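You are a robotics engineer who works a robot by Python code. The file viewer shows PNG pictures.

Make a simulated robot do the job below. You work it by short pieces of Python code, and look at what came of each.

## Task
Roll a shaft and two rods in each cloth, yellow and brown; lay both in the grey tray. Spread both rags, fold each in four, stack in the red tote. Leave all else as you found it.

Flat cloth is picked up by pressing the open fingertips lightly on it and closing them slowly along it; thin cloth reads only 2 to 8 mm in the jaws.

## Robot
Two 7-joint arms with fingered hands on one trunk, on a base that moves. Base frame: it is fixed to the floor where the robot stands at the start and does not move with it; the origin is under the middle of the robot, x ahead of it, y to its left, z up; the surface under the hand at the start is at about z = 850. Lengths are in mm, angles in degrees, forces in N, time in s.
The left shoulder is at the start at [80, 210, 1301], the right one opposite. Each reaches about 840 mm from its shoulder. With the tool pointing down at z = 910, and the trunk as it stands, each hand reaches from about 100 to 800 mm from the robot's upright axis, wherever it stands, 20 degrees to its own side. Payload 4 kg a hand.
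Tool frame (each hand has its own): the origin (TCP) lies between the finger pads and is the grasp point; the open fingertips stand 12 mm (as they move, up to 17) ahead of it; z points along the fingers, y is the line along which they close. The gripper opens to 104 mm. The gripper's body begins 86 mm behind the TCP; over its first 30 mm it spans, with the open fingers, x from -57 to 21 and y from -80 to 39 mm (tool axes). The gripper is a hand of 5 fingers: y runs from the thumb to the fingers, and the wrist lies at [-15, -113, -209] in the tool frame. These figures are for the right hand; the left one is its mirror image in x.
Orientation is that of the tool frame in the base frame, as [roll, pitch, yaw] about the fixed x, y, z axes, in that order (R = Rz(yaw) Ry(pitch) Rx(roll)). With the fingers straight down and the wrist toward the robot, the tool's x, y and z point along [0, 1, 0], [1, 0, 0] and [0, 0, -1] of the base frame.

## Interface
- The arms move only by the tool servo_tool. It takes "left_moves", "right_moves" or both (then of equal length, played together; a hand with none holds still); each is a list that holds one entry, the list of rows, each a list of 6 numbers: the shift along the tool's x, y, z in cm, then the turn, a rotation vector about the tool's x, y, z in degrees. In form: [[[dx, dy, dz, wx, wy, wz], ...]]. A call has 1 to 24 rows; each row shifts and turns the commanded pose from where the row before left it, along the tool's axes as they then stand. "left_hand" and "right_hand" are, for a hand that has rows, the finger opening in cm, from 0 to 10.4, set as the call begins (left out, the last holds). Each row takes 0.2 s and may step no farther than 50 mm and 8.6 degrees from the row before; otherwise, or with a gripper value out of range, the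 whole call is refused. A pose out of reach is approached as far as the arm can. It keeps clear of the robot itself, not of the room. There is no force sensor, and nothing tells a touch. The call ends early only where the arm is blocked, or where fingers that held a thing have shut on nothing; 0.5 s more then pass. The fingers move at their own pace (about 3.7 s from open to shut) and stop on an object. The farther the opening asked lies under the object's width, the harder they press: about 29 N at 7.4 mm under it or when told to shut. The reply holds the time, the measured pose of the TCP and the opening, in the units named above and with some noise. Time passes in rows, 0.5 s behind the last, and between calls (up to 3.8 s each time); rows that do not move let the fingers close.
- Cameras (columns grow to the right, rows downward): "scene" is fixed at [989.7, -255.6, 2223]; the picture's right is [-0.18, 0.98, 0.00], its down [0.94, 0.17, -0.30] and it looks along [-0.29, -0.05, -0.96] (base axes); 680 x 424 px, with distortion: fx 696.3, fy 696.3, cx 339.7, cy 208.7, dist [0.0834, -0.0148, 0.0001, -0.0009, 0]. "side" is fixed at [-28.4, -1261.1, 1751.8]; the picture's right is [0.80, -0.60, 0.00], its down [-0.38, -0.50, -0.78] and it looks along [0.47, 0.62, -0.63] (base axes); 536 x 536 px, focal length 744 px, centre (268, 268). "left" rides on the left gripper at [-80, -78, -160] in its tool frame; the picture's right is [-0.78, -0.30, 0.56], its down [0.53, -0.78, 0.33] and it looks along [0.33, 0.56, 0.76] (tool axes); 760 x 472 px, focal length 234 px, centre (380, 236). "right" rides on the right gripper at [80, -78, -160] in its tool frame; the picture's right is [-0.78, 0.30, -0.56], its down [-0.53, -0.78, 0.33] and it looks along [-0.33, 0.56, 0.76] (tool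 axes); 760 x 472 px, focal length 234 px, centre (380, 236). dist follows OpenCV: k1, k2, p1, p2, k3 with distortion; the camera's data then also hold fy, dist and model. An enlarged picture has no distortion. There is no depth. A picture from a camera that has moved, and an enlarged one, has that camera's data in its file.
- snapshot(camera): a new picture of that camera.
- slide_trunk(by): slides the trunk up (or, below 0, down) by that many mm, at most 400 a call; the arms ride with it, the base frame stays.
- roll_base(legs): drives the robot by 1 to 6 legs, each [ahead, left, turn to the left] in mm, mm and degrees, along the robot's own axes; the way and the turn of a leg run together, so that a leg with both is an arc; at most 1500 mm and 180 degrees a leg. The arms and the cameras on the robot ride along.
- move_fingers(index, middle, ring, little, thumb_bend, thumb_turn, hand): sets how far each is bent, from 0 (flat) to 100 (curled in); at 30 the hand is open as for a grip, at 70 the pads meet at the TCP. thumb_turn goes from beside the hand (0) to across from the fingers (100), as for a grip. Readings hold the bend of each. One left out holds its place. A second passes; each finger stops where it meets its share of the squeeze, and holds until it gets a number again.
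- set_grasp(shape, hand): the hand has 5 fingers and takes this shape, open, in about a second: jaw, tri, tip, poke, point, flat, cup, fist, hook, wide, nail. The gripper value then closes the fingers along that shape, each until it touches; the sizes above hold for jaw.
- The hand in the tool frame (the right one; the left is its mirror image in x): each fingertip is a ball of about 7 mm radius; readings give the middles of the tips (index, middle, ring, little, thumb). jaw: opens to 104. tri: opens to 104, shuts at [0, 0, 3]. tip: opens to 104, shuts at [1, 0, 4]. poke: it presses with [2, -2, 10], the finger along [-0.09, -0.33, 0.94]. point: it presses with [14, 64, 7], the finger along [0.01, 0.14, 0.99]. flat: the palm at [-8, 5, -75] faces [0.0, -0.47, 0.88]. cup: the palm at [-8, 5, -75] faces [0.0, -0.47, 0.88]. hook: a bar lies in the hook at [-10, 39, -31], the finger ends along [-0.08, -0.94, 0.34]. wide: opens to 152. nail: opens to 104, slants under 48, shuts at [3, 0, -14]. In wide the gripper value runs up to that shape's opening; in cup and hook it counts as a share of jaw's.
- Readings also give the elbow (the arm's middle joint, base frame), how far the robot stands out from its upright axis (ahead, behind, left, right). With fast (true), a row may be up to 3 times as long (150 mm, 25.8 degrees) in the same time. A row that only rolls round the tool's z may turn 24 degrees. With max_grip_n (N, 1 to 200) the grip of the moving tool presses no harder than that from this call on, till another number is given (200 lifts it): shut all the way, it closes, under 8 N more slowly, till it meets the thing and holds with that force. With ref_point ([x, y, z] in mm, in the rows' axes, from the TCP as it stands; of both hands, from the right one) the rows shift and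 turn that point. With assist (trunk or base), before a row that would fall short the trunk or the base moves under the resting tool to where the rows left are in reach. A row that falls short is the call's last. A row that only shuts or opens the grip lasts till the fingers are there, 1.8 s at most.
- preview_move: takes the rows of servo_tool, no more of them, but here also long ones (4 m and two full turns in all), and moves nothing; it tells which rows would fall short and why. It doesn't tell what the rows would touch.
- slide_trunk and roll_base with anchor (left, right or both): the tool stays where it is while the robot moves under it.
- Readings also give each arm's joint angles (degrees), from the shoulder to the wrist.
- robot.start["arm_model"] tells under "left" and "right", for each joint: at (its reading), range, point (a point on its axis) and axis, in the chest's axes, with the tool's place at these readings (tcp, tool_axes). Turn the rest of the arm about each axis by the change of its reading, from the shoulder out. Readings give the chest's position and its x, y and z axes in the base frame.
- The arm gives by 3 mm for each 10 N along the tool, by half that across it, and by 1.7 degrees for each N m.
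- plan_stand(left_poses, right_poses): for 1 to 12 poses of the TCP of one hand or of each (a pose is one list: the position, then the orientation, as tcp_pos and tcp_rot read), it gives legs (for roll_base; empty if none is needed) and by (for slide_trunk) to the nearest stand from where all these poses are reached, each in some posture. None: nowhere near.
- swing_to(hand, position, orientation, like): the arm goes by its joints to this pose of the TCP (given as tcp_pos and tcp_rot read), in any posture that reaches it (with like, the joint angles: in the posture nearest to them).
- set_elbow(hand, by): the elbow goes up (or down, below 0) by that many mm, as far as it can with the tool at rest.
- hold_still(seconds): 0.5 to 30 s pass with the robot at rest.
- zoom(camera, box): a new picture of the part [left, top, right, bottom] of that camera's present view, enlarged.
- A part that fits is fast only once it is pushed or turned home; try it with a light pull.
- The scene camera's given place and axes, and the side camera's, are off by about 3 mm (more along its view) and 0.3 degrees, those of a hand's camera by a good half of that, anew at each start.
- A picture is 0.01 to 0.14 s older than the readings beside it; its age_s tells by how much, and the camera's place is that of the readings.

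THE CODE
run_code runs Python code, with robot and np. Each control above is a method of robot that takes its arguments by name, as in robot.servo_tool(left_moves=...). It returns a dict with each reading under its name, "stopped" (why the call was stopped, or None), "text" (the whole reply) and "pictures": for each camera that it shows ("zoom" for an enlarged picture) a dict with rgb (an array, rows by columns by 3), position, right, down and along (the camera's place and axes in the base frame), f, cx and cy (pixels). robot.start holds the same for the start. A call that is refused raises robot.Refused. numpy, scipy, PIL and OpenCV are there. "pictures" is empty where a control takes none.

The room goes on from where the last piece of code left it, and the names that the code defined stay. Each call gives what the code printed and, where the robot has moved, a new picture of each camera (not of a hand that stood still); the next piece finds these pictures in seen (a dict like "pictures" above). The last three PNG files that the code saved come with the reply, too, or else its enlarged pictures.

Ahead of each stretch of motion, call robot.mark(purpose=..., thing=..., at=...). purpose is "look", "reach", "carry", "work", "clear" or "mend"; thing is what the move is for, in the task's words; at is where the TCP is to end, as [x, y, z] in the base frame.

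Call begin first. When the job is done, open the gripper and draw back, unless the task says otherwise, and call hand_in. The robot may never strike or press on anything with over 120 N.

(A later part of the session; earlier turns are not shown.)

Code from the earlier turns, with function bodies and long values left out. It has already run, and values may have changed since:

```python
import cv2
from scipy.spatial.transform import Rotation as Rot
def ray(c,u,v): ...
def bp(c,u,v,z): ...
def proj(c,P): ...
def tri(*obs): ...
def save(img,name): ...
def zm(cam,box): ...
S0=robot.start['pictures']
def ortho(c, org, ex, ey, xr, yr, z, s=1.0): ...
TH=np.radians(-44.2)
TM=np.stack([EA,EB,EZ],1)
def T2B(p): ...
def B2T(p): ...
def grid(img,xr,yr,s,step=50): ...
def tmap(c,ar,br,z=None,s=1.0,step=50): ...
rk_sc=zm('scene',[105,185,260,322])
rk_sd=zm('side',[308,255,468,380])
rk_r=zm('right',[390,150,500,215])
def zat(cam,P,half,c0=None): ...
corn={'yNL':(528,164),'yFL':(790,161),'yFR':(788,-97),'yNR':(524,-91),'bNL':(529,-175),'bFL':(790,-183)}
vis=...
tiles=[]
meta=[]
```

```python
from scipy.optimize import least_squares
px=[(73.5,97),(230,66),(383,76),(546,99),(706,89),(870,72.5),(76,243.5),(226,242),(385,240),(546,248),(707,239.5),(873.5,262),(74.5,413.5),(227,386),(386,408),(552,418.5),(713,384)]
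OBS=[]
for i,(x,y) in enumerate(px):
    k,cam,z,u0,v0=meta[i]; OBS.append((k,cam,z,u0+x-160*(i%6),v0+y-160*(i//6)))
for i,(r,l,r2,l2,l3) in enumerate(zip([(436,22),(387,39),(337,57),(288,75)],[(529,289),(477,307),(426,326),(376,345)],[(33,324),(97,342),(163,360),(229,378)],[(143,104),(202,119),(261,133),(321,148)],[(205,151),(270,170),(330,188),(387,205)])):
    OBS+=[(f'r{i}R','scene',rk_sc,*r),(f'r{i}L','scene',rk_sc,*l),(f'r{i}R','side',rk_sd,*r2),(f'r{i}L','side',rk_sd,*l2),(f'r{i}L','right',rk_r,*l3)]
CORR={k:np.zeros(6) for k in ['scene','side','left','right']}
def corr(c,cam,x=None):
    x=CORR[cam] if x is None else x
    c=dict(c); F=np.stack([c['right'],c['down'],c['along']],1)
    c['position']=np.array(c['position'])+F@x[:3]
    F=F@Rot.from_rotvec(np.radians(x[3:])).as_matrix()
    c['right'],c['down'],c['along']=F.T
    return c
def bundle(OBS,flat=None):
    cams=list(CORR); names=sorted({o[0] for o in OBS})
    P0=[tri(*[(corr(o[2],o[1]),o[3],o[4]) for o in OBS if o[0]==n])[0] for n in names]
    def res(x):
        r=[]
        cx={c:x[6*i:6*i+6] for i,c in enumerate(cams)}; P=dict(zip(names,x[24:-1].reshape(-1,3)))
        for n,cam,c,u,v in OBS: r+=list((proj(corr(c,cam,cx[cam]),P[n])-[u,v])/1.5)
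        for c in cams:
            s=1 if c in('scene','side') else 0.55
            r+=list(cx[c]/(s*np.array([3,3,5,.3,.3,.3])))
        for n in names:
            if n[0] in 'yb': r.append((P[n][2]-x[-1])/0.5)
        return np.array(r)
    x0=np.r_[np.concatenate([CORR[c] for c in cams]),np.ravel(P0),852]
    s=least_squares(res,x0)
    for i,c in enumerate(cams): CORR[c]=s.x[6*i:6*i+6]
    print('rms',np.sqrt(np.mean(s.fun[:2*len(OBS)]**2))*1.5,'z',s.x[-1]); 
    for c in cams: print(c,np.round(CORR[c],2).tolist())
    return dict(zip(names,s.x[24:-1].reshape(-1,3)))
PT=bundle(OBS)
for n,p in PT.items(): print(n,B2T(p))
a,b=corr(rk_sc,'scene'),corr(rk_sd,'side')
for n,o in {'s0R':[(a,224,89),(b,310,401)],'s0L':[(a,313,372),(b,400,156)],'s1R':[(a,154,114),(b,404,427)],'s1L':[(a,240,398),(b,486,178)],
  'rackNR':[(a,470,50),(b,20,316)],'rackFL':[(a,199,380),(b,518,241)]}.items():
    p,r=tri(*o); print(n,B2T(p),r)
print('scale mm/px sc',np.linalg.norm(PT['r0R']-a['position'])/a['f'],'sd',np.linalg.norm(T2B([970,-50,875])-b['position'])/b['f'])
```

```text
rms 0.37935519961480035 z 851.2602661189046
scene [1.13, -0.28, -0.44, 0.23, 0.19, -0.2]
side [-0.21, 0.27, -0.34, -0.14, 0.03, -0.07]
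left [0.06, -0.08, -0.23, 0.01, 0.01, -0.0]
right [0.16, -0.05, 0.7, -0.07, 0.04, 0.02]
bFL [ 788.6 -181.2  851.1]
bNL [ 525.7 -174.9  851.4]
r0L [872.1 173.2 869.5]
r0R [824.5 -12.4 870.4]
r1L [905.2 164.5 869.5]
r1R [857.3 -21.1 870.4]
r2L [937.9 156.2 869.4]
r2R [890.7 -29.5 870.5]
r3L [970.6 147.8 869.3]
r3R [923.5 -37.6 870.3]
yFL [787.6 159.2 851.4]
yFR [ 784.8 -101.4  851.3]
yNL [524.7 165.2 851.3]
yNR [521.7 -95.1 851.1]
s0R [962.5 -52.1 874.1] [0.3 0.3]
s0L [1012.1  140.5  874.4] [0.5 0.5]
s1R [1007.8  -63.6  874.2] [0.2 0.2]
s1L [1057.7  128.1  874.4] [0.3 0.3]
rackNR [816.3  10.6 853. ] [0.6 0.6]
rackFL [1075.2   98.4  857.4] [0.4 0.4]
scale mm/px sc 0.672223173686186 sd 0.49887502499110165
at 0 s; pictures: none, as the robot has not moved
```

```python
import time
AM=robot.start['arm_model']
def fk(side,q):
    m=AM[side]; R=np.eye(3); t=np.zeros(3); P=[];A=[]
    for i in range(7):
        p=np.array(m['point'][i]);a=np.array(m['axis'][i]);a=a/np.linalg.norm(a)
        P.append(R@p+t);A.append(R@a)
        Ri=Rot.from_rotvec(a*np.radians(q[i]-m['at'][i])).as_matrix()
        t=t+R@(p-Ri@p);R=R@Ri
    return R@np.array(m['tcp'])+t, R@np.array(m['tool_axes']).T, np.array(P),np.array(A)
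def ik(side,p,R,q0,it=60,reg=0.02):
    rg=np.array(AM[side]['range']);q=np.array(q0,float);mid=rg.mean(1);half=(rg[:,1]-rg[:,0])/2
    for k in range(it):
        pc,Rc,P,A=fk(side,q)
        e=np.r_[p-pc,200*Rot.from_matrix(R@Rc.T).as_rotvec()]
        J=np.vstack([np.cross(A,pc-P).T,200*A.T])*np.pi/180
        Jp=J.T@np.linalg.inv(J@J.T+0.05*np.eye(6))
        x=(q-mid)/half
        dq=Jp@e+(np.eye(7)-Jp@J)@(-8*np.sign(x)*np.abs(x)**7)*(k<it-8)
        dq*=min(1,15/(np.abs(dq).max()+1e-9)); q=np.clip(q+dq,rg[:,0]+1,rg[:,1]-1)
    pc,Rc,P,A=fk(side,q)
    return q,np.linalg.norm(np.r_[p-pc,200*Rot.from_matrix(R@Rc.T).as_rotvec()]),P
R0=np.array([[0,1,0],[1,0,0],[0,0,-1.]])
def Rz(d): return Rot.from_euler('z',d,degrees=True).as_matrix()
def Rx(d): return Rot.from_euler('x',d,degrees=True).as_matrix()
def Ry(d): return Rot.from_euler('y',d,degrees=True).as_matrix()
def ori(yaw=0,tilt=0,lean=0):
    "table frame; yaw: fingers side turned to the left; tilt>0: wrist goes up and over away from robot; lean about tool y"
    return Rz(yaw)@Ry(tilt)@R0@Ry(lean)
q0={s:np.array(AM[s]['at']) for s in('left','right')}
def chk(side,p,R,base,zc=1301,q=None):
    Rb=Rz(base[2]); pl=Rb.T@(np.array(p,float)-[base[0],base[1],zc])
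    q,e,P=ik(side,pl,Rb.T@R,q0[side] if q is None else q)
    Pw=P@Rb.T+[base[0],base[1],zc]
    return q,e,Pw
for base in[(200,0,0),(260,0,0)]:
  for zc in (1301,1220):
    print(base,zc)
    for nm,p,R in [('s1',(1033,32,874),ori(-14.4)),('r0',(848,80,870),ori(-14.4)),('pl',(600,32,860),ori(0)),('flapR',(550,-70,855),ori(20)),('flapR2',(640,-70,875),ori(20,45)),('tail',(760,-70,855),ori(20)),('flat',(600,32,820),ori(0,28)),('tray',(960,-300,880),ori(0))]:
        q,e,P=chk('right',p,R,base,zc); print(' ',nm,q,round(e,1),'elb',P[3],'wr',P[5])
```

```text
(200, 0, 0) 1301
  s1 [-36.   87.2 -41.6   3.   23.7 -24.3  41.3] 426.9 elb [ 527.7  -43.8 1272. ] wr [ 756.1  151.3 1284. ]
  r0 [-27.8  63.4 -50.9  13.8  10.4 -54.4  70.2] 0.0 elb [ 517.7 -100.1 1156.2] wr [ 734.4   93.7 1079.3]
  pl [ 68.2 -36.1 -83.9  92.7 -47.1 -53.2  19.1] 0.0 elb [ 193.8  -50.6 1059.9] wr [ 486.6   17.  1069.2]
  flapR [ 54.5 -37.3 -48.5 111.5  -5.2 -54.3 -38.1] 0.0 elb [ 154.4  -60.9 1070.5] wr [ 448.5 -122.9 1064.2]
  flapR2 [ 12.8  52.5 -72.1  61.   52.6 -92.7  23.7] 0.0 elb [ 502.5 -279.4 1114.5] wr [ 708.8  -60.9 1103.2]
  tail [ 27.2  34.7 -66.2  73.6  21.  -53.7  17.7] 0.0 elb [ 416.1 -300.2 1050.6] wr [ 658.5 -122.9 1064.2]
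  flat [101.1 -45.3 -95.5  72.2 -46.5 -72.5   5.7] 0.0 elb [ 299.3    2.8 1088.7] wr [ 598.1   17.  1058. ]
  tray [  6.   74.8 -36.2   3.   57.4 -29.2 -27.8] 150.7 elb [ 560.6 -250.1 1207.7] wr [ 856.9 -260.1 1157.7]
(200, 0, 0) 1220
  s1 [-35.   92.6 -42.7   3.   23.6 -32.1  39.1] 384.3 elb [ 531.6  -47.2 1219.8] wr [ 760.8  143.2 1259.8]
  r0 [-20.8  64.7 -50.3  32.2  10.7 -69.6  66.5] 0.0 elb [ 532.1 -128.7 1081.1] wr [ 734.4   93.7 1079.3]
  pl [ 72.6 -37.4 -96.4 102.9 -47.7 -68.3  15. ] 0.0 elb [205.5 -42.4 980.6] wr [ 486.6   17.  1069.2]
  flapR [ 54.8 -33.  -60.1 123.9 -12.3 -71.  -27.7] 0.0 elb [165.2 -78.6 973.8] wr [ 448.5 -122.9 1064.2]
  flapR2 [ 16.9  68.6 -84.7  69.5  72.5 -94.1  32.1] 0.0 elb [ 538.9 -308.9 1110. ] wr [ 708.8  -60.9 1103.2]
  tail [ 27.1  40.2 -63.   83.7  24.6 -66.8  18.9] 0.0 elb [ 436.5 -309.8  985.9] wr [ 658.5 -122.9 1064.2]
  flat [  6.9  43.6 -69.5  82.7  32.8 -94.3  62.2] 0.0 elb [ 476.5 -251.5  998.7] wr [ 598.1   17.  1058. ]
  tray [ 14.5  73.  -42.6  11.2  46.8 -44.8  -9.6] 0.0 elb [ 548.2 -292.5 1119. ] wr [ 846.5 -315.  1089.2]
(260, 0, 0) 1301
  s1 [-35.   81.7 -43.8   3.   20.5 -29.8  48.8] 317.0 elb [ 587.3  -50.7 1244.1] wr [ 818.   141.2 1226.6]
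  r0 [-18.7  52.3 -54.8  42.    4.7 -69.2  76.1] 0.0 elb [ 561.7 -150.6 1109.2] wr [ 734.4   93.7 1079.3]
  pl [ 50.  -38.7 -71.9  99.7 -51.4 -52.2  25.3] 0.0 elb [ 199.9  -73.6 1070.9] wr [ 486.6   17.  1069.2]
  flapR [ 40.3 -46.7 -35.5 117.9  -2.3 -47.3 -39.9] 0.0 elb [ 155.8  -69.2 1107. ] wr [ 448.5 -122.9 1064.2]
  flapR2 [ 21.5  48.6 -81.   76.7  52.3 -94.6  32.8] 0.0 elb [ 538.6 -308.7 1101.2] wr [ 708.8  -60.9 1103.2]
  tail [106.  -35.7 -90.9  87.  -12.1 -58.6 -41.7] 9.5 elb [ 367.3  -35.4 1057.4] wr [ 656.6 -116.7 1064.2]
  flat [ 84.5 -38.3 -91.2  83.3 -40.1 -76.7  10.8] 0.0 elb [ 300.6  -26.  1065.5] wr [ 598.1   17.  1058. ]
  tray [ 25.9  55.7 -49.4  34.4  39.6 -43.8  -0.1] 0.0 elb [ 547.9 -327.3 1122. ] wr [ 846.6 -315.  1089.2]
(260, 0, 0) 1220
  s1 [-30.3  84.3 -45.1   3.   19.9 -42.8  47.9] 187.9 elb [ 601.6  -70.8 1177. ] wr [ 847.4  102.3 1172.8]
  r0 [-15.5  56.1 -52.9  53.4   6.9 -81.3  71.3] 0.0 elb [ 576.1 -159.4 1043.7] wr [ 734.4   93.7 1079.3]
  pl [ 53.4 -36.8 -86.3 110.4 -51.4 -69.6  22. ] 0.0 elb [214.6 -75.6 980.6] wr [ 486.6   17.  1069.2]
  flapR [ 33.2 -42.  -43.8 131.6 -13.3 -63.4 -24.2] 0.0 elb [ 154.  -104.6 1006.5] wr [ 448.5 -122.9 1064.2]
  flapR2 [ 22.9  69.6 -92.3  84.8  75.4 -91.9  42.9] 0.0 elb [ 589.7 -336.6 1117.3] wr [ 708.8  -60.9 1103.2]
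  tail [ 35.6  30.9 -68.7  97.2  17.9 -72.1  19.7] 0.0 elb [ 447.9 -310.2  959.7] wr [ 658.5 -122.9 1064.2]
  flat [ 85.6 -45.1 -96.1  93.8 -46.1 -88.2   6. ] 0.0 elb [ 302.3   -0.1 1006.8] wr [ 598.1   17.  1058. ]
  tray [ 29.5  59.2 -48.6  46.3  37.8 -56.5   4. ] 0.0 elb [ 549.3 -345.5 1056.2] wr [ 846.6 -315.  1089.2]
at 0 s; pictures: none, as the robot has not moved
```

```python
def rd(r,side):
    "measured pose in table frame"
    return B2T(r[side+'_tcp_pos']), TM.T@Rot.from_euler('xyz',r[side+'_tcp_rot'],degrees=True).as_matrix()
def rel(p0,R0_,p1,R1):
    return list(R0_.T@(np.array(p1)-p0)/10)+list(np.degrees(Rot.from_matrix(R0_.T@R1).as_rotvec()))
def vprev(side,poses,base,zc):
    p=np.array(robot.start[side+'_tcp_pos']);R=Rot.from_euler('xyz',robot.start[side+'_tcp_rot'],degrees=True).as_matrix()
    rows=[];Rb=Rz(base[2])
    for pp,RR in poses:
        p1=Rb.T@(np.array(pp,float)-[base[0],base[1],zc-1301]);R1=Rb.T@RR
        rows.append([float(x) for x in rel(p,R,p1,R1)]);p,R=p1,R1
    r=robot.preview_move(**{side+'_moves':[rows]})
    return r
for base,zc in [((300,-150,0),1200),((300,-150,0),1150),((280,-150,-15),1150),((330,-150,0),1200)]:
    print(base,zc)
    for t in (0,-10):
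      r=vprev('left',[((848,80,930),ori(-14.4,t)),((848,80,870),ori(-14.4,t)),((848,80,930),ori(-14.4,t)),((580,32,900),ori(0,t)),((580,32,862),ori(0,t)),((987,44,930),ori(-14.4,t)),((987,44,874),ori(-14.4,t)),((1033,32,930),ori(-14.4,t)),((1033,32,874),ori(-14.4,t))],base,zc)
      print(t,r['text'])
print(r.keys())
```

```text
(300, -150, 0) 1200
0 left hand would fall short: row 4 (row 4: the arm would meet the robot's body; short by 31.0 mm and 2.0 degrees; another posture of the arm reaches the last pose; with assist the robot looks for a place from which the rows are in reach)
left fingertips at the last pose, as now bent (base frame): [[787.0, 163.0, 973.0], [792.0, 179.0, 972.0], [797.0, 195.0, 975.0], [798.0, 210.0, 994.0], [675.0, 198.0, 973.0]]
-10 left hand would fall short: row 4 (row 4: the arm would meet the robot's body; short by 47.0 mm and 2.0 degrees; another posture of the arm reaches the last pose; with assist the robot looks for a place from which the rows are in reach)
left fingertips at the last pose, as now bent (base frame): [[786.0, 163.0, 983.0], [792.0, 179.0, 982.0], [796.0, 195.0, 986.0], [794.0, 212.0, 1004.0], [676.0, 197.0, 963.0]]
(300, -150, 0) 1150
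0 left hand would fall short: row 4, 5 (row 4: the arm would meet the robot's body; short by 57.0 mm and 3.0 degrees; another posture of the arm reaches the last pose; with assist the robot looks for a place from which the rows are in reach)
left fingertips at the last pose, as now bent (base frame): [[787.0, 163.0, 1023.0], [792.0, 179.0, 1022.0], [797.0, 195.0, 1025.0], [798.0, 211.0, 1044.0], [675.0, 198.0, 1023.0]]
-10 left hand would fall short: row 4, 5, 6 (row 4: the arm would meet the robot's body; short by 84.0 mm and 4.0 degrees; another posture of the arm reaches the last pose; with assist the robot looks for a place from which the rows are in reach)
left fingertips at the last pose, as now bent (base frame): [[786.0, 163.0, 1033.0], [792.0, 179.0, 1032.0], [796.0, 196.0, 1036.0], [794.0, 212.0, 1054.0], [676.0, 197.0, 1013.0]]
(280, -150, -15) 1150
0 left hand would fall short: row 4, 5, 6 (row 4: the arm would meet the robot's body; short by 83.0 mm and 4.0 degrees; another posture of the arm reaches the last pose; with assist the robot looks for a place from which the rows are in reach)
left fingertips at the last pose, as now bent (base frame): [[737.0, 366.0, 1022.0], [738.0, 383.0, 1021.0], [739.0, 400.0, 1025.0], [736.0, 415.0, 1044.0], [620.0, 371.0, 1023.0]]
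-10 left hand would fall short: row 4, 5, 6 (row 4: the arm would meet the robot's body; short by 108.0 mm and 6.0 degrees; another posture of the arm reaches the last pose; with assist the robot looks for a place from which the rows are in reach)
left fingertips at the last pose, as now bent (base frame): [[737.0, 366.0, 1033.0], [738.0, 383.0, 1032.0], [738.0, 400.0, 1036.0], [731.0, 415.0, 1054.0], [621.0, 371.0, 1013.0]]
(330, -150, 0) 1200
0 left hand would fall short: row 4, 5 (row 4: the arm would meet the robot's body; short by 64.0 mm and 3.0 degrees; another posture of the arm reaches the last pose; with assist the robot looks for a place from which the rows are in reach)
left fingertips at the last pose, as now bent (base frame): [[757.0, 163.0, 973.0], [762.0, 179.0, 971.0], [767.0, 195.0, 975.0], [768.0, 210.0, 994.0], [645.0, 198.0, 973.0]]
-10 left hand would fall short: row 4, 5 (row 4: the arm would meet the robot's body; short by 80.0 mm and 4.0 degrees; another posture of the arm reaches the last pose; with assist the robot looks for a place from which the rows are in reach)
left fingertips at the last pose, as now bent (base frame): [[756.0, 163.0, 983.0], [762.0, 179.0, 982.0], [766.0, 195.0, 986.0], [764.0, 212.0, 1004.0], [646.0, 197.0, 963.0]]
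dict_keys(['stopped', 'text', 'left hand would fall short', 'left fingertips at the last pose, as now bent (base frame)', 'pictures'])
at 0 s; pictures: scene, side
```

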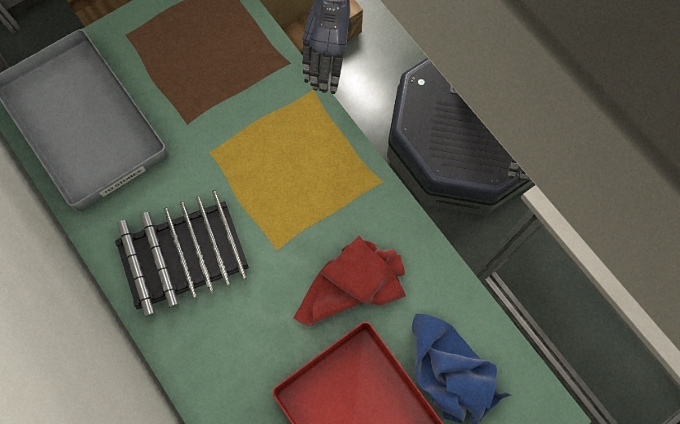

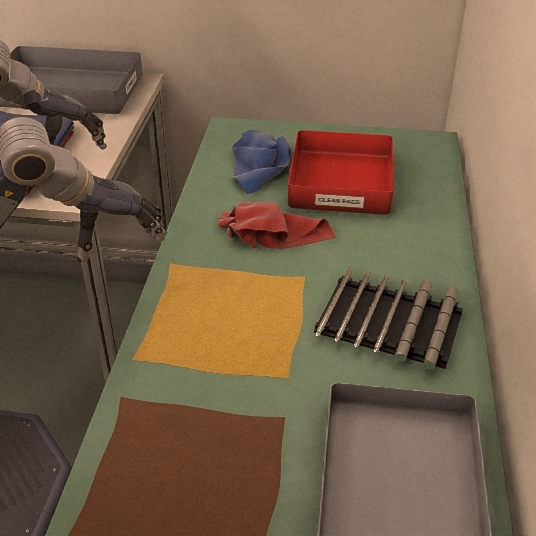

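```python
import re
def short(r):
    for k in r:
        if 'would fall short' in k: return str(r[k])
    return None
def firstbad(r):
    t=r['text']; m=re.search(r'row (\d+)',t) if 'would fall short' in t and 'none' not in t.split('\n')[0] else None
    return int(m.group(1)) if m else None
t0=time.time()
for side,sg in(('left',1),('right',-1)):
 for zc in (1301,1250,1200):
  for y in (210,100,0):
   for tl in (0,):
    xs=list(range(500,140,-20)); r=vprev(side,[((x,sg*y,860),ori(0,tl)) for x in xs],(0,0,0),zc); i=firstbad(r)
    xf=list(range(500,900,20)); r2=vprev(side,[((x,sg*y,875),ori(0,tl)) for x in xf],(0,0,0),zc); j=firstbad(r2)
    print(side,zc,y,tl,'near',xs[i-2] if i else 'all','far',xf[j-2] if j else 'all', r['text'][r['text'].find('('):][:50])
print(time.time()-t0)
```

```text
left 1301 210 0 near 180 far 740 (row 18: joint 2 at its end (1 is at the shoulder)
left 1301 100 0 near all far 740 (base frame): [[217.0, 95.0, 857.0], [218.0, 112.0
left 1301 0 0 near all far 720 (base frame): [[217.0, -5.0, 857.0], [218.0, 12.0,
left 1250 210 0 near 200 far 760 (row 17: joint 2 at its end (1 is at the shoulder)
left 1250 100 0 near all far 760 (base frame): [[217.0, 95.0, 908.0], [218.0, 112.0
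left 1250 0 0 near all far 740 (base frame): [[217.0, -5.0, 908.0], [218.0, 12.0,
left 1200 210 0 near 260 far 780 (row 14: the arm would meet the robot's body; shor
left 1200 100 0 near all far 760 (base frame): [[217.0, 95.0, 958.0], [218.0, 112.0
left 1200 0 0 near all far 740 (base frame): [[217.0, -5.0, 958.0], [218.0, 12.0,
right 1301 210 0 near all far 740 (base frame): [[217.0, -203.0, 857.0], [218.0, -22
right 1301 100 0 near all far 740 (base frame): [[217.0, -93.0, 857.0], [218.0, -110
right 1301 0 0 near 160 far 880 (row 1: the arm would meet the other arm; short by
right 1250 210 0 near 200 far 760 (row 17: joint 2 at its end (1 is at the shoulder)
right 1250 100 0 near all far 760 (base frame): [[217.0, -93.0, 908.0], [218.0, -110
right 1250 0 0 near 160 far 880 (row 1: the arm would meet the other arm; short by
right 1200 210 0 near 260 far 780 (row 14: the arm would meet the robot's body; shor
right 1200 100 0 near all far 760 (base frame): [[217.0, -93.0, 958.0], [218.0, -110
right 1200 0 0 near 160 far 880 (row 1: the arm would meet the other arm; short by
36.21723389625549
at 0 s; pictures: scene, side
```

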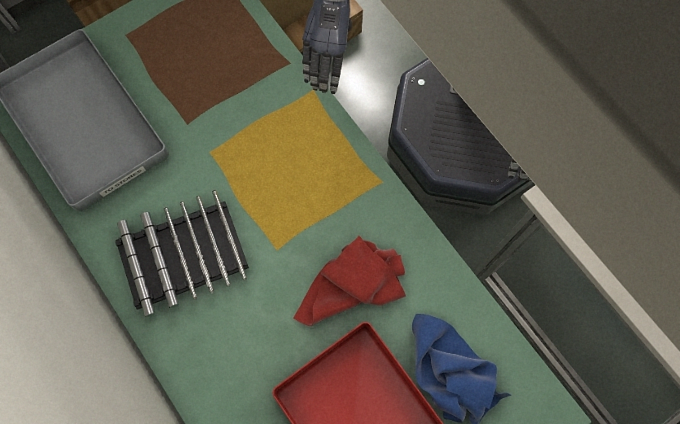

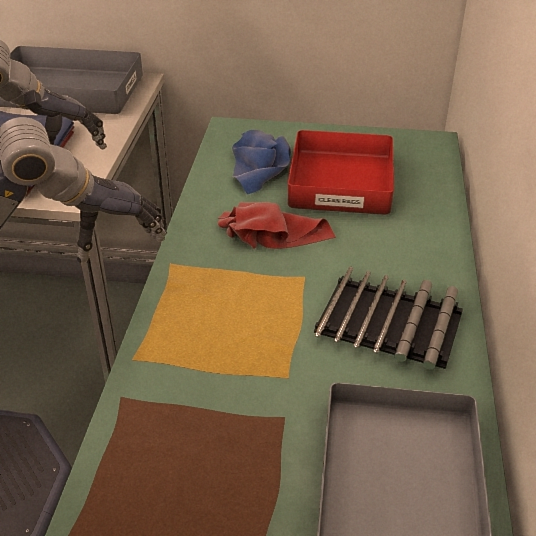

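```python
base=(300,-20,0)
r=vprev('left',[((848,80,930),ori(-14.4)),((848,80,870),ori(-14.4)),((848,80,930),ori(-14.4)),((580,32,900),ori(0)),((580,32,862),ori(0)),((987,44,930),ori(-14.4)),((987,44,874),ori(-14.4)),((640,32,900),ori(0)),((550,140,858),ori(-20)),((660,140,880),ori(-20,40))],base,1301)
print(r['text'])
LAST=robot.start
def base_now(r=None):
    x,y,h=(r or LAST)['robot x, y, heading']; p=B2T([x,y,0]); return np.array([p[0],p[1],h-np.degrees(TH)])
def leg_to(a,b,h):
    c=base_now(); D=Rz(c[2]).T@np.array([a-c[0],b-c[1],0]); th=np.radians(h-c[2])
    if abs(th)<1e-4: return [float(D[0]),float(D[1]),0.]
    V=np.array([[np.sin(th),-(1-np.cos(th))],[1-np.cos(th),np.sin(th)]])/th
    v=np.linalg.solve(V,D[:2]); return [float(v[0]),float(v[1]),float(np.degrees(th))]
def mark(purpose,thing,at): robot.mark(purpose=purpose,thing=thing,at=[float(x) for x in T2B(at)])
CMD={}
def sync(r):
    global LAST; LAST=r
    for s in('left','right'): CMD[s]=rd(r,s)
def show(r=None):
    r=r or LAST
    print('t',r['time'],'stopped',r['stopped'],'base',base_now(r),'chest z',r['chest position'][2])
    for s in('left','right'):
        p,R=rd(r,s); pc,Rc=CMD[s]
        print(' ',s,p,'err',p-pc,np.degrees(Rot.from_matrix(R@Rc.T).as_rotvec()),'open',r[s+'_opening'],'q',r[s+'_joint angles'],'elb',B2T(r[s+'_elbow']))
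lg=leg_to(300,-20,0); print(lg)
if 'would fall short: row' not in r['text']:
    mark('reach','rods on the rack',(728,-32,1007))
    r=robot.roll_base(legs=[lg]); sync(r); show(); print(r['text'])
```

```text
every row is in reach
left fingertips at the last pose, as now bent (base frame): [[397.0, 141.0, 841.0], [403.0, 157.0, 839.0], [412.0, 172.0, 842.0], [426.0, 182.0, 858.0], [315.0, 177.0, 917.0]]
[276.6196795910299, -136.41123763965518, -44.2]
t 3.0 stopped None base [299.8 -24.6   0. ] chest z 1301.1
  left [ 725.3  -32.5 1007.6] err [0. 0. 0.] [0. 0. 0.] open 103.8 q [-37.8, 21.2, -4.4, 107.5, -22.7, -99.1, 32.7] elb [ 448.8  135.2 1014. ]
  right [ 635.4 -397.6 1048.4] err [0. 0. 0.] [0. 0. 0.] open 103.8 q [94.1, 22.9, -47.9, 126.5, 43.4, -105.1, -18.6] elb [ 355.3 -333.8 1020. ]
time: 3.0
left_tcp_pos: [497.3, -529.0, 1007.6]
left_tcp_rot: [-179.9, -0.1, 45.9]
left_opening: 103.8
left_shape: jaw
left_bend: [30.0, 30.0, 30.0, 30.0, 30.0, 97.0]
left_fingertips: [[-5.7, 57.8, 3.0], [11.3, 58.6, 4.1], [27.3, 60.0, -0.1], [43.3, 56.8, -18.8], [0.0, -59.0, 2.0]]
left_joint angles: [-37.8, 21.2, -4.4, 107.5, -22.7, -99.1, 32.7]
left_elbow: [416.0, -216.0, 1014.0]
right_tcp_pos: [178.3, -728.0, 1048.4]
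right_tcp_rot: [-179.9, -0.1, 46.0]
right_opening: 103.8
right_shape: jaw
right_bend: [30.0, 30.0, 30.0, 30.0, 30.0, 97.0]
right_fingertips: [[6.1, 58.0, 2.6], [-11.1, 59.0, 4.4], [-28.3, 59.7, 0.0], [-43.5, 56.8, -19.2], [-0.3, -59.7, 1.5]]
right_joint angles: [94.1, 22.9, -47.9, 126.5, 43.4, -105.1, -18.6]
right_elbow: [22.0, -487.0, 1020.0]
trunk travel left (down, up): [-676.0, 164.0]
robot x, y, heading: [197.8, -226.6, -44.2]
stands out: [500.0, 270.0, 300.0, 440.0]
chest position: [198.9, -224.8, 1301.1]
chest axes: [[0.7181, -0.6959, -0.0016], [0.6959, 0.7181, 0.0013], [0.0002, -0.002, 1.0]]
at 3 s; pictures: scene, right, left, side
```

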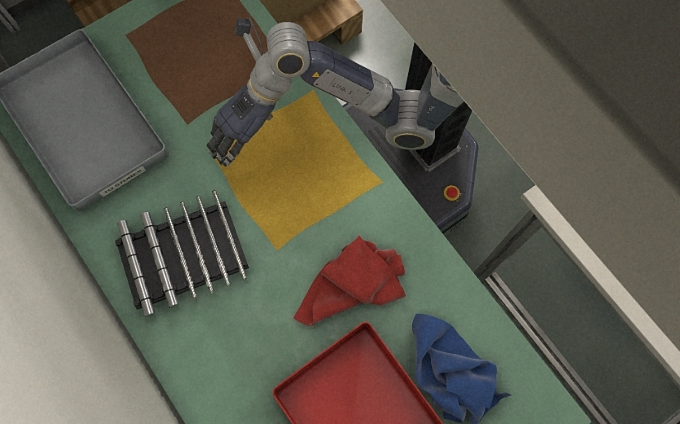

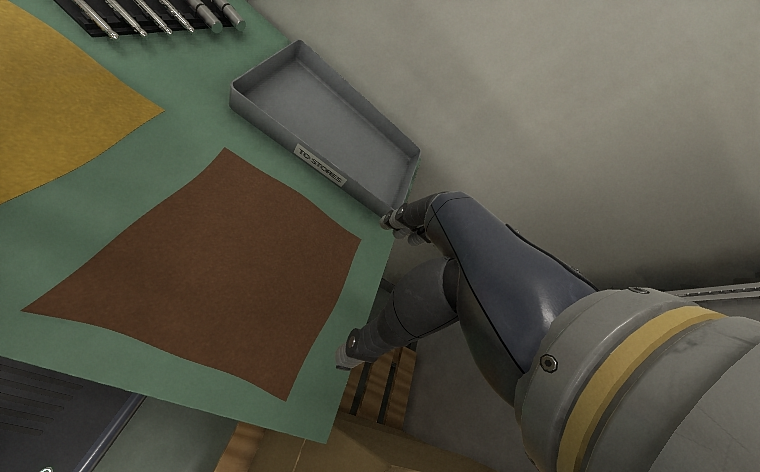

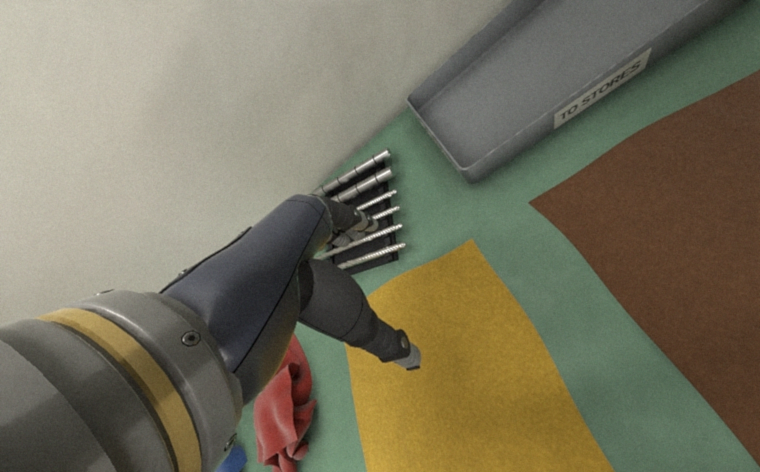

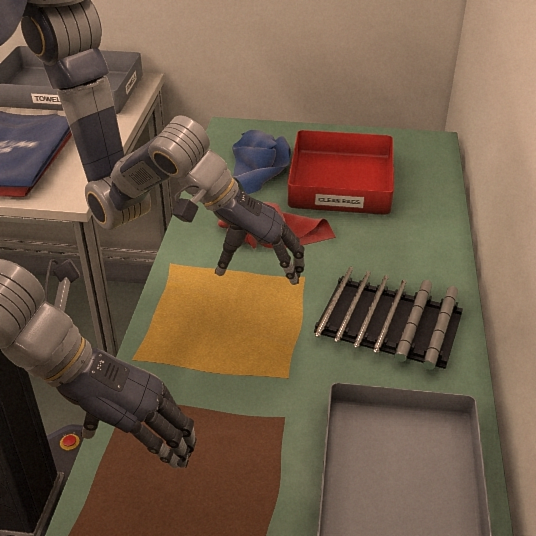

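```python
def snap(cam): return corr(robot.snapshot(camera=cam)['pictures'][cam],cam)
def zoomat(cam,Pt,half=None):
    c=snap(cam); H,W=c['rgb'].shape[:2]
    return corr(zat(cam,T2B(Pt),half or W/12,c),cam)
def tbp(c,u,v,z): return B2T(bp(c,u,v,z))
def ttri(*o):
    p,r=tri(*o); return B2T(p),r
def dots(c,Ps,col=(255,0,255),im=None):
    im=np.ascontiguousarray(c['rgb']).copy() if im is None else im
    for P in Ps:
        u,v=proj(c,T2B(P))
        if abs(u)<5000 and abs(v)<5000: cv2.circle(im,(int(round(u*8)),int(round(v*8))),20,col,1,cv2.LINE_AA,3)
    return im
KN=[B2T(p) for p in PT.values()]
zl=corr(zm('left',[330,120,570,270]),'left'); zr=corr(zm('right',[40,0,320,174]),'right')
save(dots(zl,KN),'a.png');save(dots(zr,KN),'b.png')
cs,cd,cl,cr=[snap(k) for k in('scene','side','left','right')]
print('tray rim',ttri((cs,165,153),(cd,333,384),(cr,230,82),(cl,465,170)),ttri((cs,74,207),(cd,474,397),(cr,300,40),(cl,407,96)),ttri((cs,82,29),(cr,387,208)))
print('brown',tbp(cr,362,240,851.3),tbp(cr,286,401,851.3),tbp(cs,126,36,851.3),'table corner',tbp(cr,326,444,850))
print('column',ttri((cs,432,169),(cd,62,476)), tbp(cs,411,150,250))
```

```text
tray rim (array([ 860.4, -139.3,  891.5]), array([5.4, 3.3, 4.3, 5. ])) (array([1069.1, -141.3,  895.3]), array([6.1, 0.9, 0.7, 4.9])) (array([ 853.5, -457.1,  900.6]), array([11.2, 11.2]))
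brown [ 786.7 -442.9  851.3] [ 525.1 -435.4  851.3] [ 785.6 -438.2  851.3] table corner [ 496.2 -509.3  850. ]
column (array([227.8,  67.4, 249.9]), array([6.5, 6.5])) [235.3 -19.6 250. ]
at 3 s; pictures: a.png, b.png
```

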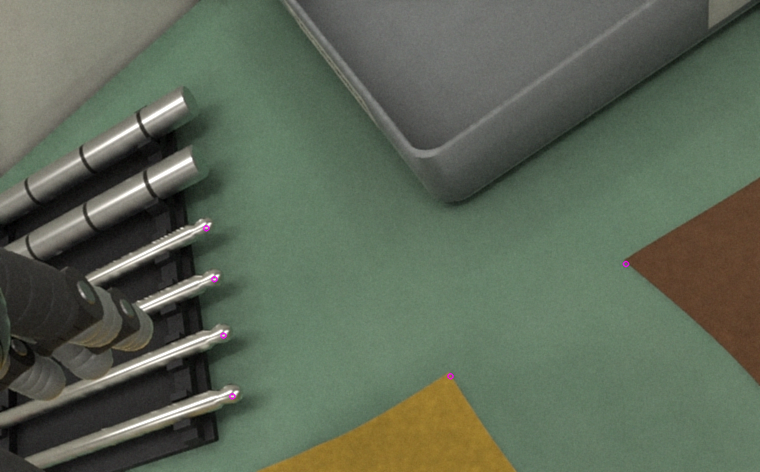

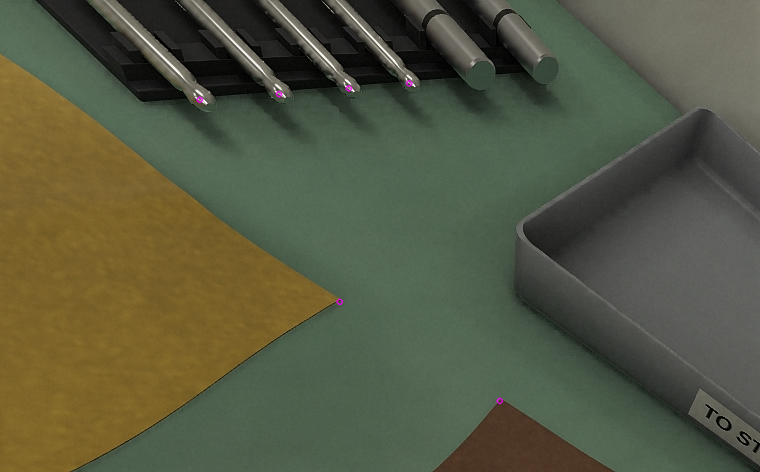

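```python
def uncorr(c,cam):
    x=CORR[cam]; c=dict(c); F=np.stack([c['right'],c['down'],c['along']],1)@Rot.from_rotvec(np.radians(x[3:])).as_matrix().T
    c['position']=c['position']-F@x[:3]; c['right'],c['down'],c['along']=F.T; return c
ul,ur=uncorr(zl,'left'),uncorr(zr,'right')
for n,a,b in [('r0R',(235,394),(204,102)),('r1R',(225,331),(282,97)),('r2R',(216,275),(351,89)),('r3R',(208,225),(411,82)),('yFR',(451,374),(339,300)),('bFL',(626,260),(500,399))]:
    OBS+=[(n,'left',ul,*a),(n,'right',ur,*b)]
PT=bundle(OBS)
for n,p in PT.items(): print(n,B2T(p))
from scipy.spatial.transform import Slerp
from scipy.interpolate import PchipInterpolator
def densify(start,wps,blend=True,N=400):
    "polyline through waypoints with rounded corners; returns u->pose samples"
    P=[np.array(start[0],float)]+[np.array(w[0],float) for w in wps]; Rs=[start[1]]+[w[1] for w in wps]
    return P,Rs
def interp(p0,R0_,p1,R1,n):
    rv=Rot.from_matrix(R0_.T@R1).as_rotvec()
    return [(p0+(np.array(p1,float)-p0)*k/n,R0_@Rot.from_rotvec(rv*k/n).as_matrix()) for k in range(1,n+1)]
def nrows(p0,R0_,p1,R1,v,w=8.0):
    return max(1,int(np.ceil(max(np.linalg.norm(np.array(p1)-p0)/v,np.degrees(Rot.from_matrix(R0_.T@R1).magnitude())/w)-1e-6)))
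def plan(paths):
    "paths: side -> list of (p,R,v) ; both sides same count; returns dense poses"
    cur={s:CMD[s] for s in paths}; out={s:[] for s in paths}; K=len(next(iter(paths.values())))
    for k in range(K):
        n=0
        for s in paths:
            w=paths[s][k]; v=w[2] if len(w)>2 else 40
            n=max(n,-v if v<0 else 0,nrows(*cur[s],w[0],w[1],45 if v<0 else v))
        for s in paths:
            w=paths[s][k]; out[s]+=interp(*cur[s],w[0],w[1],int(n)); cur[s]=(np.array(w[0],float),w[1])
    return out
def torows(s,poses):
    p,R=CMD[s];rows=[]
    for p1,R1 in poses: rows.append([float(x) for x in rel(p,R,p1,R1)]);p,R=p1,R1
    return rows
def pv(left=None,right=None):
    paths={s:w for s,w in(('left',left),('right',right)) if w}
    r=robot.preview_move(**{s+'_moves':[torows(s,[(w[0],w[1]) for w in ws])] for s,ws in paths.items()})
    t=r['text'].split('\n'); t=[l for l in t if 'fingertips at' not in l]; print('preview:',' '.join(t)); return 'every row is in reach' in r['text']
def go(left=None,right=None,lo=None,ro=None,quiet=False,**kw):
    global LAST
    paths={s:w for s,w in(('left',left),('right',right)) if w}
    out=plan(paths); n=len(next(iter(out.values())))
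    for i in range(0,n,24):
        a=dict(kw)
        for s in out:
            a[s+'_moves']=[torows(s,out[s][i:i+24])]
            o=lo if s=='left' else ro
            if o is not None and i==0: a[s+'_hand']=o/10
        r=robot.servo_tool(**a); LAST=r
        for s in out: CMD[s]=out[s][i:i+24][-1]
        if r['stopped'] or 'short' in r['text']:
            print('!!',r['text']); break
    if not quiet: show(r)
    return r
def stay(s,n=1): return [(CMD[s][0],CMD[s][1],-n)]
ROD=[(B2T(PT[f'r{i}L'])+B2T(PT[f'r{i}R']))/2 for i in range(4)]
print(ROD)
RK=ori(-14.4)
p=ROD[0]
mark('reach','first rod',p+[0,0,25])
r=go(left=[(p+[-25,-20,85],ori(-11),22),(p+[0,0,45],RK,12),(p+[0,0,25],RK,7)],lo=24); print(r['text'])
```

```text
rms 0.5648993896990122 z 850.2266337639592
scene [0.94, -0.3, -1.35, 0.21, 0.16, -0.17]
side [0.28, 0.61, -1.7, -0.18, 0.04, -0.05]
left [-0.16, 0.32, -0.77, -0.03, 0.02, -0.04]
right [0.55, 0.83, 1.32, -0.06, 0.01, 0.05]
bFL [ 789.5 -182.   850.1]
bNL [ 526.1 -175.7  850.4]
r0L [873.1 172.7 868.3]
r0R [825.4 -13.5 868.8]
r1L [906.2 164.  868.3]
r1R [858.4 -22.3 869.1]
r2L [939.  155.7 868.2]
r2R [891.8 -30.6 869.6]
r3L [971.7 147.3 868.1]
r3R [924.5 -38.6 869.7]
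yFL [788.5 158.7 850.3]
yFR [ 785.5 -101.9  850.3]
yNL [525.2 164.9 850.1]
yNR [522.2 -95.8 850.1]
[array([849.2,  79.6, 868.6]), array([882.3,  70.8, 868.7]), array([915.4,  62.5, 868.9]), array([948.1,  54.4, 868.9])]
t 7.1 stopped None base [299.8 -24.6   0. ] chest z 1301.1
  left [848.7  80.8 894.7] err [-0.5  1.2  1.1] [-0.1 -0.2 -0.2] open 24.3 q [-14.9, 19.9, 6.3, 84.3, 2.0, -66.9, -6.5] elb [ 456.3  166.2 1012. ]
  right [ 635.4 -397.1 1048.5] err [0.1 0.5 0.1] [0. 0. 0.] open 103.8 q [94.2, 22.9, -47.8, 126.5, 43.4, -105.1, -18.7] elb [ 355.3 -333.8 1020. ]
time: 7.1
left_tcp_pos: [664.8, -533.8, 894.7]
left_tcp_rot: [179.8, 0.1, 31.2]
left_opening: 24.3
left_shape: jaw
left_bend: [61.0, 61.0, 60.0, 61.0, 61.0, 100.0]
left_fingertips: [[-5.9, 19.4, 4.2], [10.9, 18.6, 4.3], [26.9, 19.6, -0.8], [42.7, 22.9, -11.5], [0.6, -20.6, 3.8]]
left_joint angles: [-14.9, 19.9, 6.3, 84.3, 2.0, -66.9, -6.5]
left_elbow: [443.0, -199.0, 1012.0]
right_tcp_pos: [178.7, -727.7, 1048.5]
right_tcp_rot: [-179.9, -0.1, 46.0]
right_opening: 103.8
right_shape: jaw
right_bend: [30.0, 30.0, 30.0, 30.0, 30.0, 97.0]
right_fingertips: [[6.1, 58.0, 2.6], [-11.1, 59.0, 4.4], [-28.3, 59.7, 0.0], [-43.5, 56.8, -19.2], [-0.3, -59.7, 1.5]]
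right_joint angles: [94.2, 22.9, -47.8, 126.5, 43.4, -105.1, -18.7]
right_elbow: [22.0, -487.0, 1020.0]
left joints allow a turn about the tool's z of: [120.0, -140.0]
trunk travel left (down, up): [-676.0, 164.0]
robot x, y, heading: [197.8, -226.6, -44.2]
stands out: [610.0, 270.0, 290.0, 440.0]
chest position: [199.6, -224.5, 1301.1]
chest axes: [[0.7181, -0.6959, -0.0018], [0.696, 0.7181, 0.0008], [0.0007, -0.0018, 1.0]]
at 7 s; pictures: scene, left, side
```

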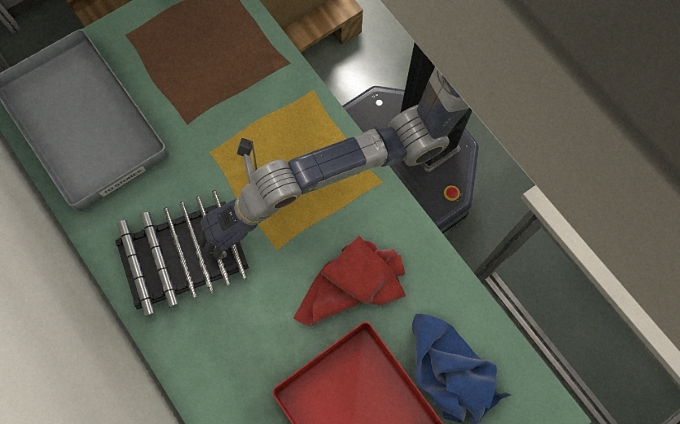

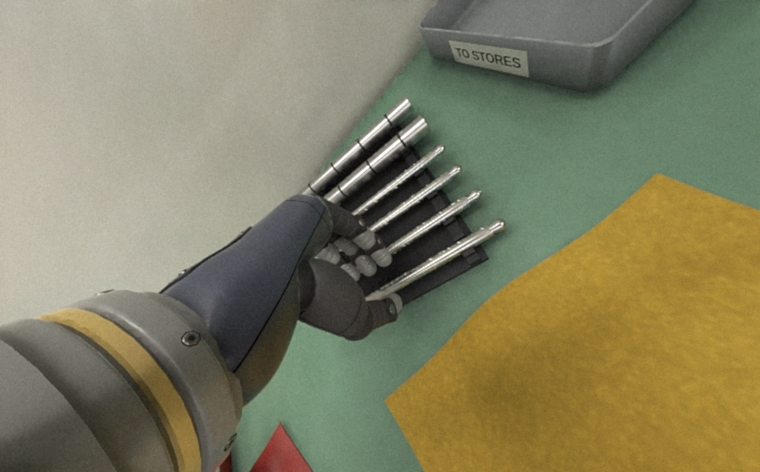

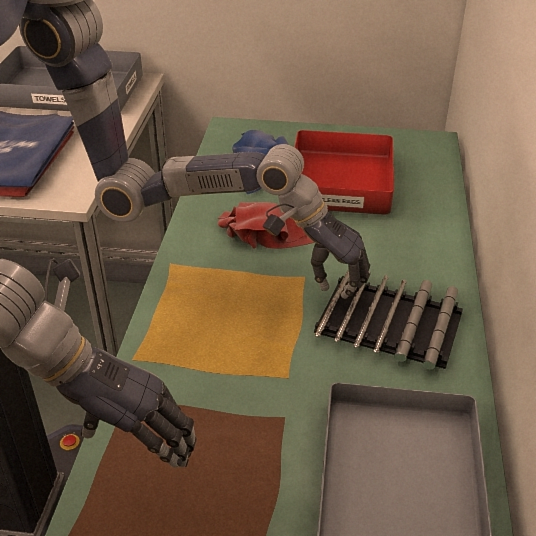

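```python
def tips(s,r=None):
    r=r or LAST; p,R=rd(r,s); return p+np.array(r[s+'_fingertips'])@R.T
T=tips('left'); print(T)
z1=zoomat('left',ROD[0]+[0,-30,10],100); z2=zoomat('side',ROD[0]+[0,0,20],55)
KN=[B2T(p) for p in PT.values()]
save(dots(z1,list(T)+KN),'a.png'); save(dots(z2,list(T)+KN),'b.png')
```

```text
[[866.   70.2 890.6]
 [869.5  86.6 890.4]
 [874.5 101.9 895.5]
 [881.6 116.4 906.2]
 [829.   86.6 890.8]]
at 7 s; pictures: a.png, b.png
```

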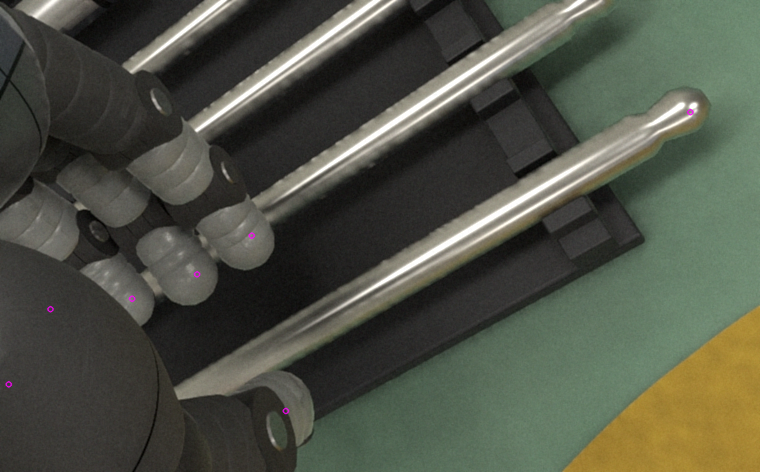

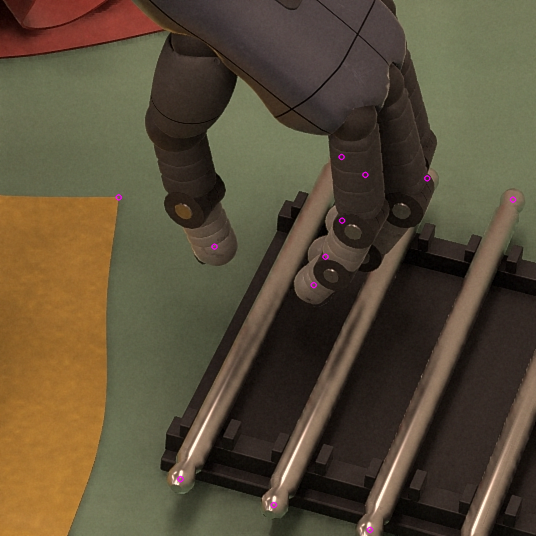

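```python
p,R=rd(LAST,'left')
for n,a,b in[('idxDIP',(228,174),(332,275)),('idxPIP',(160,100),(353,232)),('thIP',(277,430),(183,210)),('idxtip',(243,238),(314,286))]:
    q,e=ttri((z1,*a),(z2,*b)); print(n,R.T@(q-p),e)
```

```text
idxDIP [-12.1  27.9  -8.6] [0.5 0.5]
idxPIP [-15.2  34.9 -33.6] [0.7 0.7]
thIP [ -7.  -30.4 -16.5] [0.5 0.5]
idxtip [-4.  19.9  5.3] [0.9 0.9]
at 7 s; pictures: none, as the robot has not moved
```

```python
p=ROD[0]+RK@np.array([-1.5,-1.0,0])+[0,-1,0]
mark('reach','first rod',p+[0,0,2])
go(left=[(p+[0,0,12],RK,7),(p+[0,0,2],RK,5)],lo=18)
go(left=stay('left'),lo=0,max_grip_n=15); print(LAST['left_fingertips'],LAST['left_bend'])
if LAST['left_opening']>5:
    mark('carry','first rod to the yellow cloth',(580,32,863))
    go(left=[(p+[0,0,12],RK,6),(p+[-8,-2,35],RK,14),(np.array([600,34,895.]),ori(-1),32),(np.array([581,32,875.]),ori(0),14)])
    z1=zoomat('left',(580,-10,870),130); z2=zoomat('side',(580,32,870),80)
```

```text
t 8.2 stopped None base [299.8 -24.6   0. ] chest z 1301.2
  left [846.9  78.3 874. ] err [-1.   1.   3.4] [-0.1 -0.5 -0.2] open 18.0 q [-15.2, 18.4, 6.1, 81.8, 1.9, -62.7, -6.2] elb [ 449.3  167.7 1010. ]
  right [ 634.7 -397.2 1048.7] err [-0.6  0.4  0.3] [0. 0. 0.] open 103.8 q [94.2, 22.9, -47.9, 126.5, 43.4, -105.0, -18.7] elb [ 355.3 -333.8 1020. ]
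t 9.4 stopped None base [299.8 -24.6   0. ] chest z 1301.1
  left [847.6  78.1 872. ] err [-0.3  0.7  1.4] [-0.1 -0.2 -0.4] open 7.5 q [-15.1, 18.5, 6.1, 81.5, 2.0, -62.7, -6.5] elb [ 450.  167. 1010.]
  right [ 635.5 -397.5 1048.4] err [0.1 0.1 0. ] [0. 0. 0.] open 103.8 q [94.2, 22.9, -47.8, 126.5, 43.4, -105.1, -18.7] elb [ 355.3 -333.8 1020. ]
[[-5.5, 11.4, 3.4], [11.2, 10.5, 3.0], [27.6, 10.9, -0.1], [42.3, 8.6, -11.9], [-0.9, -8.9, 2.2]] [68.0, 67.0, 67.0, 70.0, 68.0, 100.0]
t 12.6 stopped None base [299.8 -24.6   0. ] chest z 1301.1
  left [579.5  32.9 875.5] err [-1.5  0.9  0.5] [-0.  -0.3 -0.2] open 5.7 q [-33.2, -23.5, -17.4, 118.5, -35.3, -71.3, 51.5] elb [ 265.4  269.3 1034. ]
  right [ 635.2 -397.  1048.6] err [-0.1  0.6  0.2] [0. 0. 0.] open 103.8 q [94.0, 23.0, -47.9, 126.4, 43.3, -105.0, -18.5] elb [ 356.  -334.5 1020. ]
at 13 s; pictures: scene, left, side, 100_zoom.png, 102_zoom.png
```

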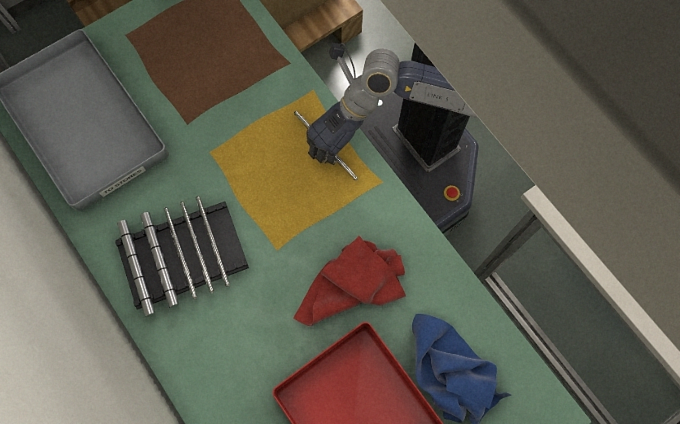

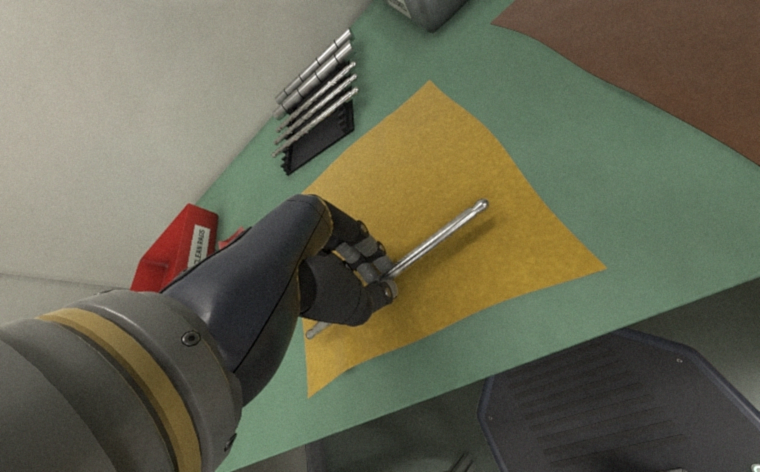

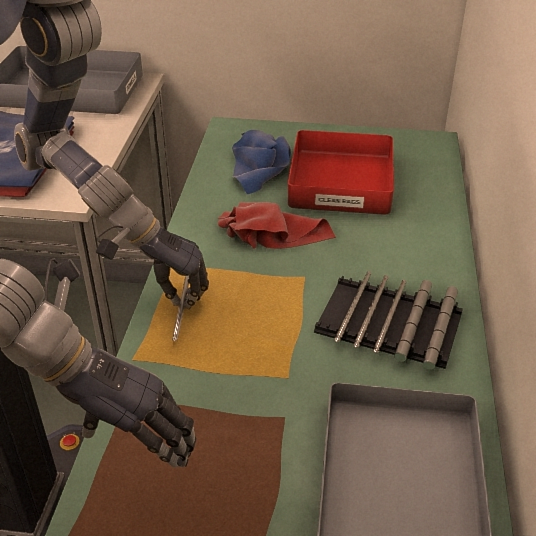

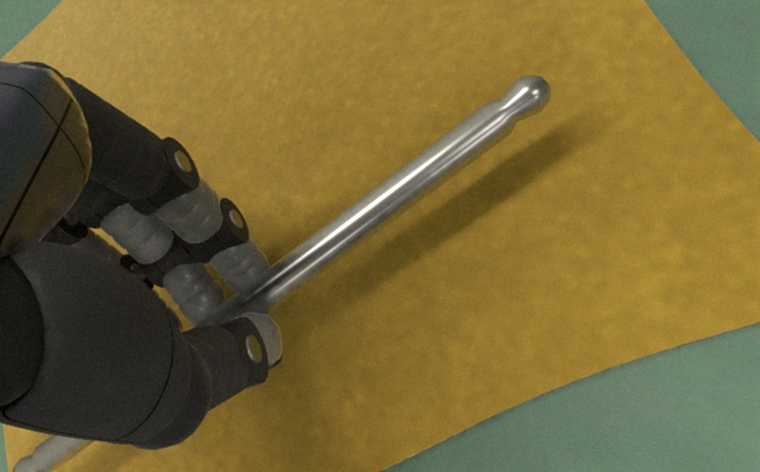

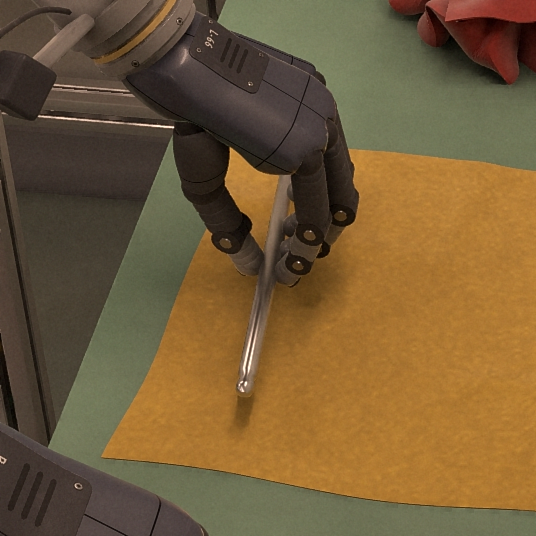

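```python
p,R=rd(LAST,'left')
q,e=ttri((z1,531,93),(z2,245,387)); print(q,R.T@(q-p),e)
z3=zoomat('scene',(580,32,870),70); z4=zoomat('scene',(950,50,870),80)
print(LAST['left_fingertips'])
save(dots(z4,[B2T(p) for p in PT.values()]),'b.png'); save(dots(z3,[q,2*p-q]),'a.png')
```

```text
[589.7 -60.9 874. ] [-93.8  10.5   1.6] [0.4 0.4]
[[-6.4, 12.5, 4.2], [12.3, 11.1, 3.2], [27.3, 8.6, 0.7], [42.3, 8.6, -11.9], [-1.3, -7.8, 2.8]]
at 13 s; pictures: b.png, a.png
```

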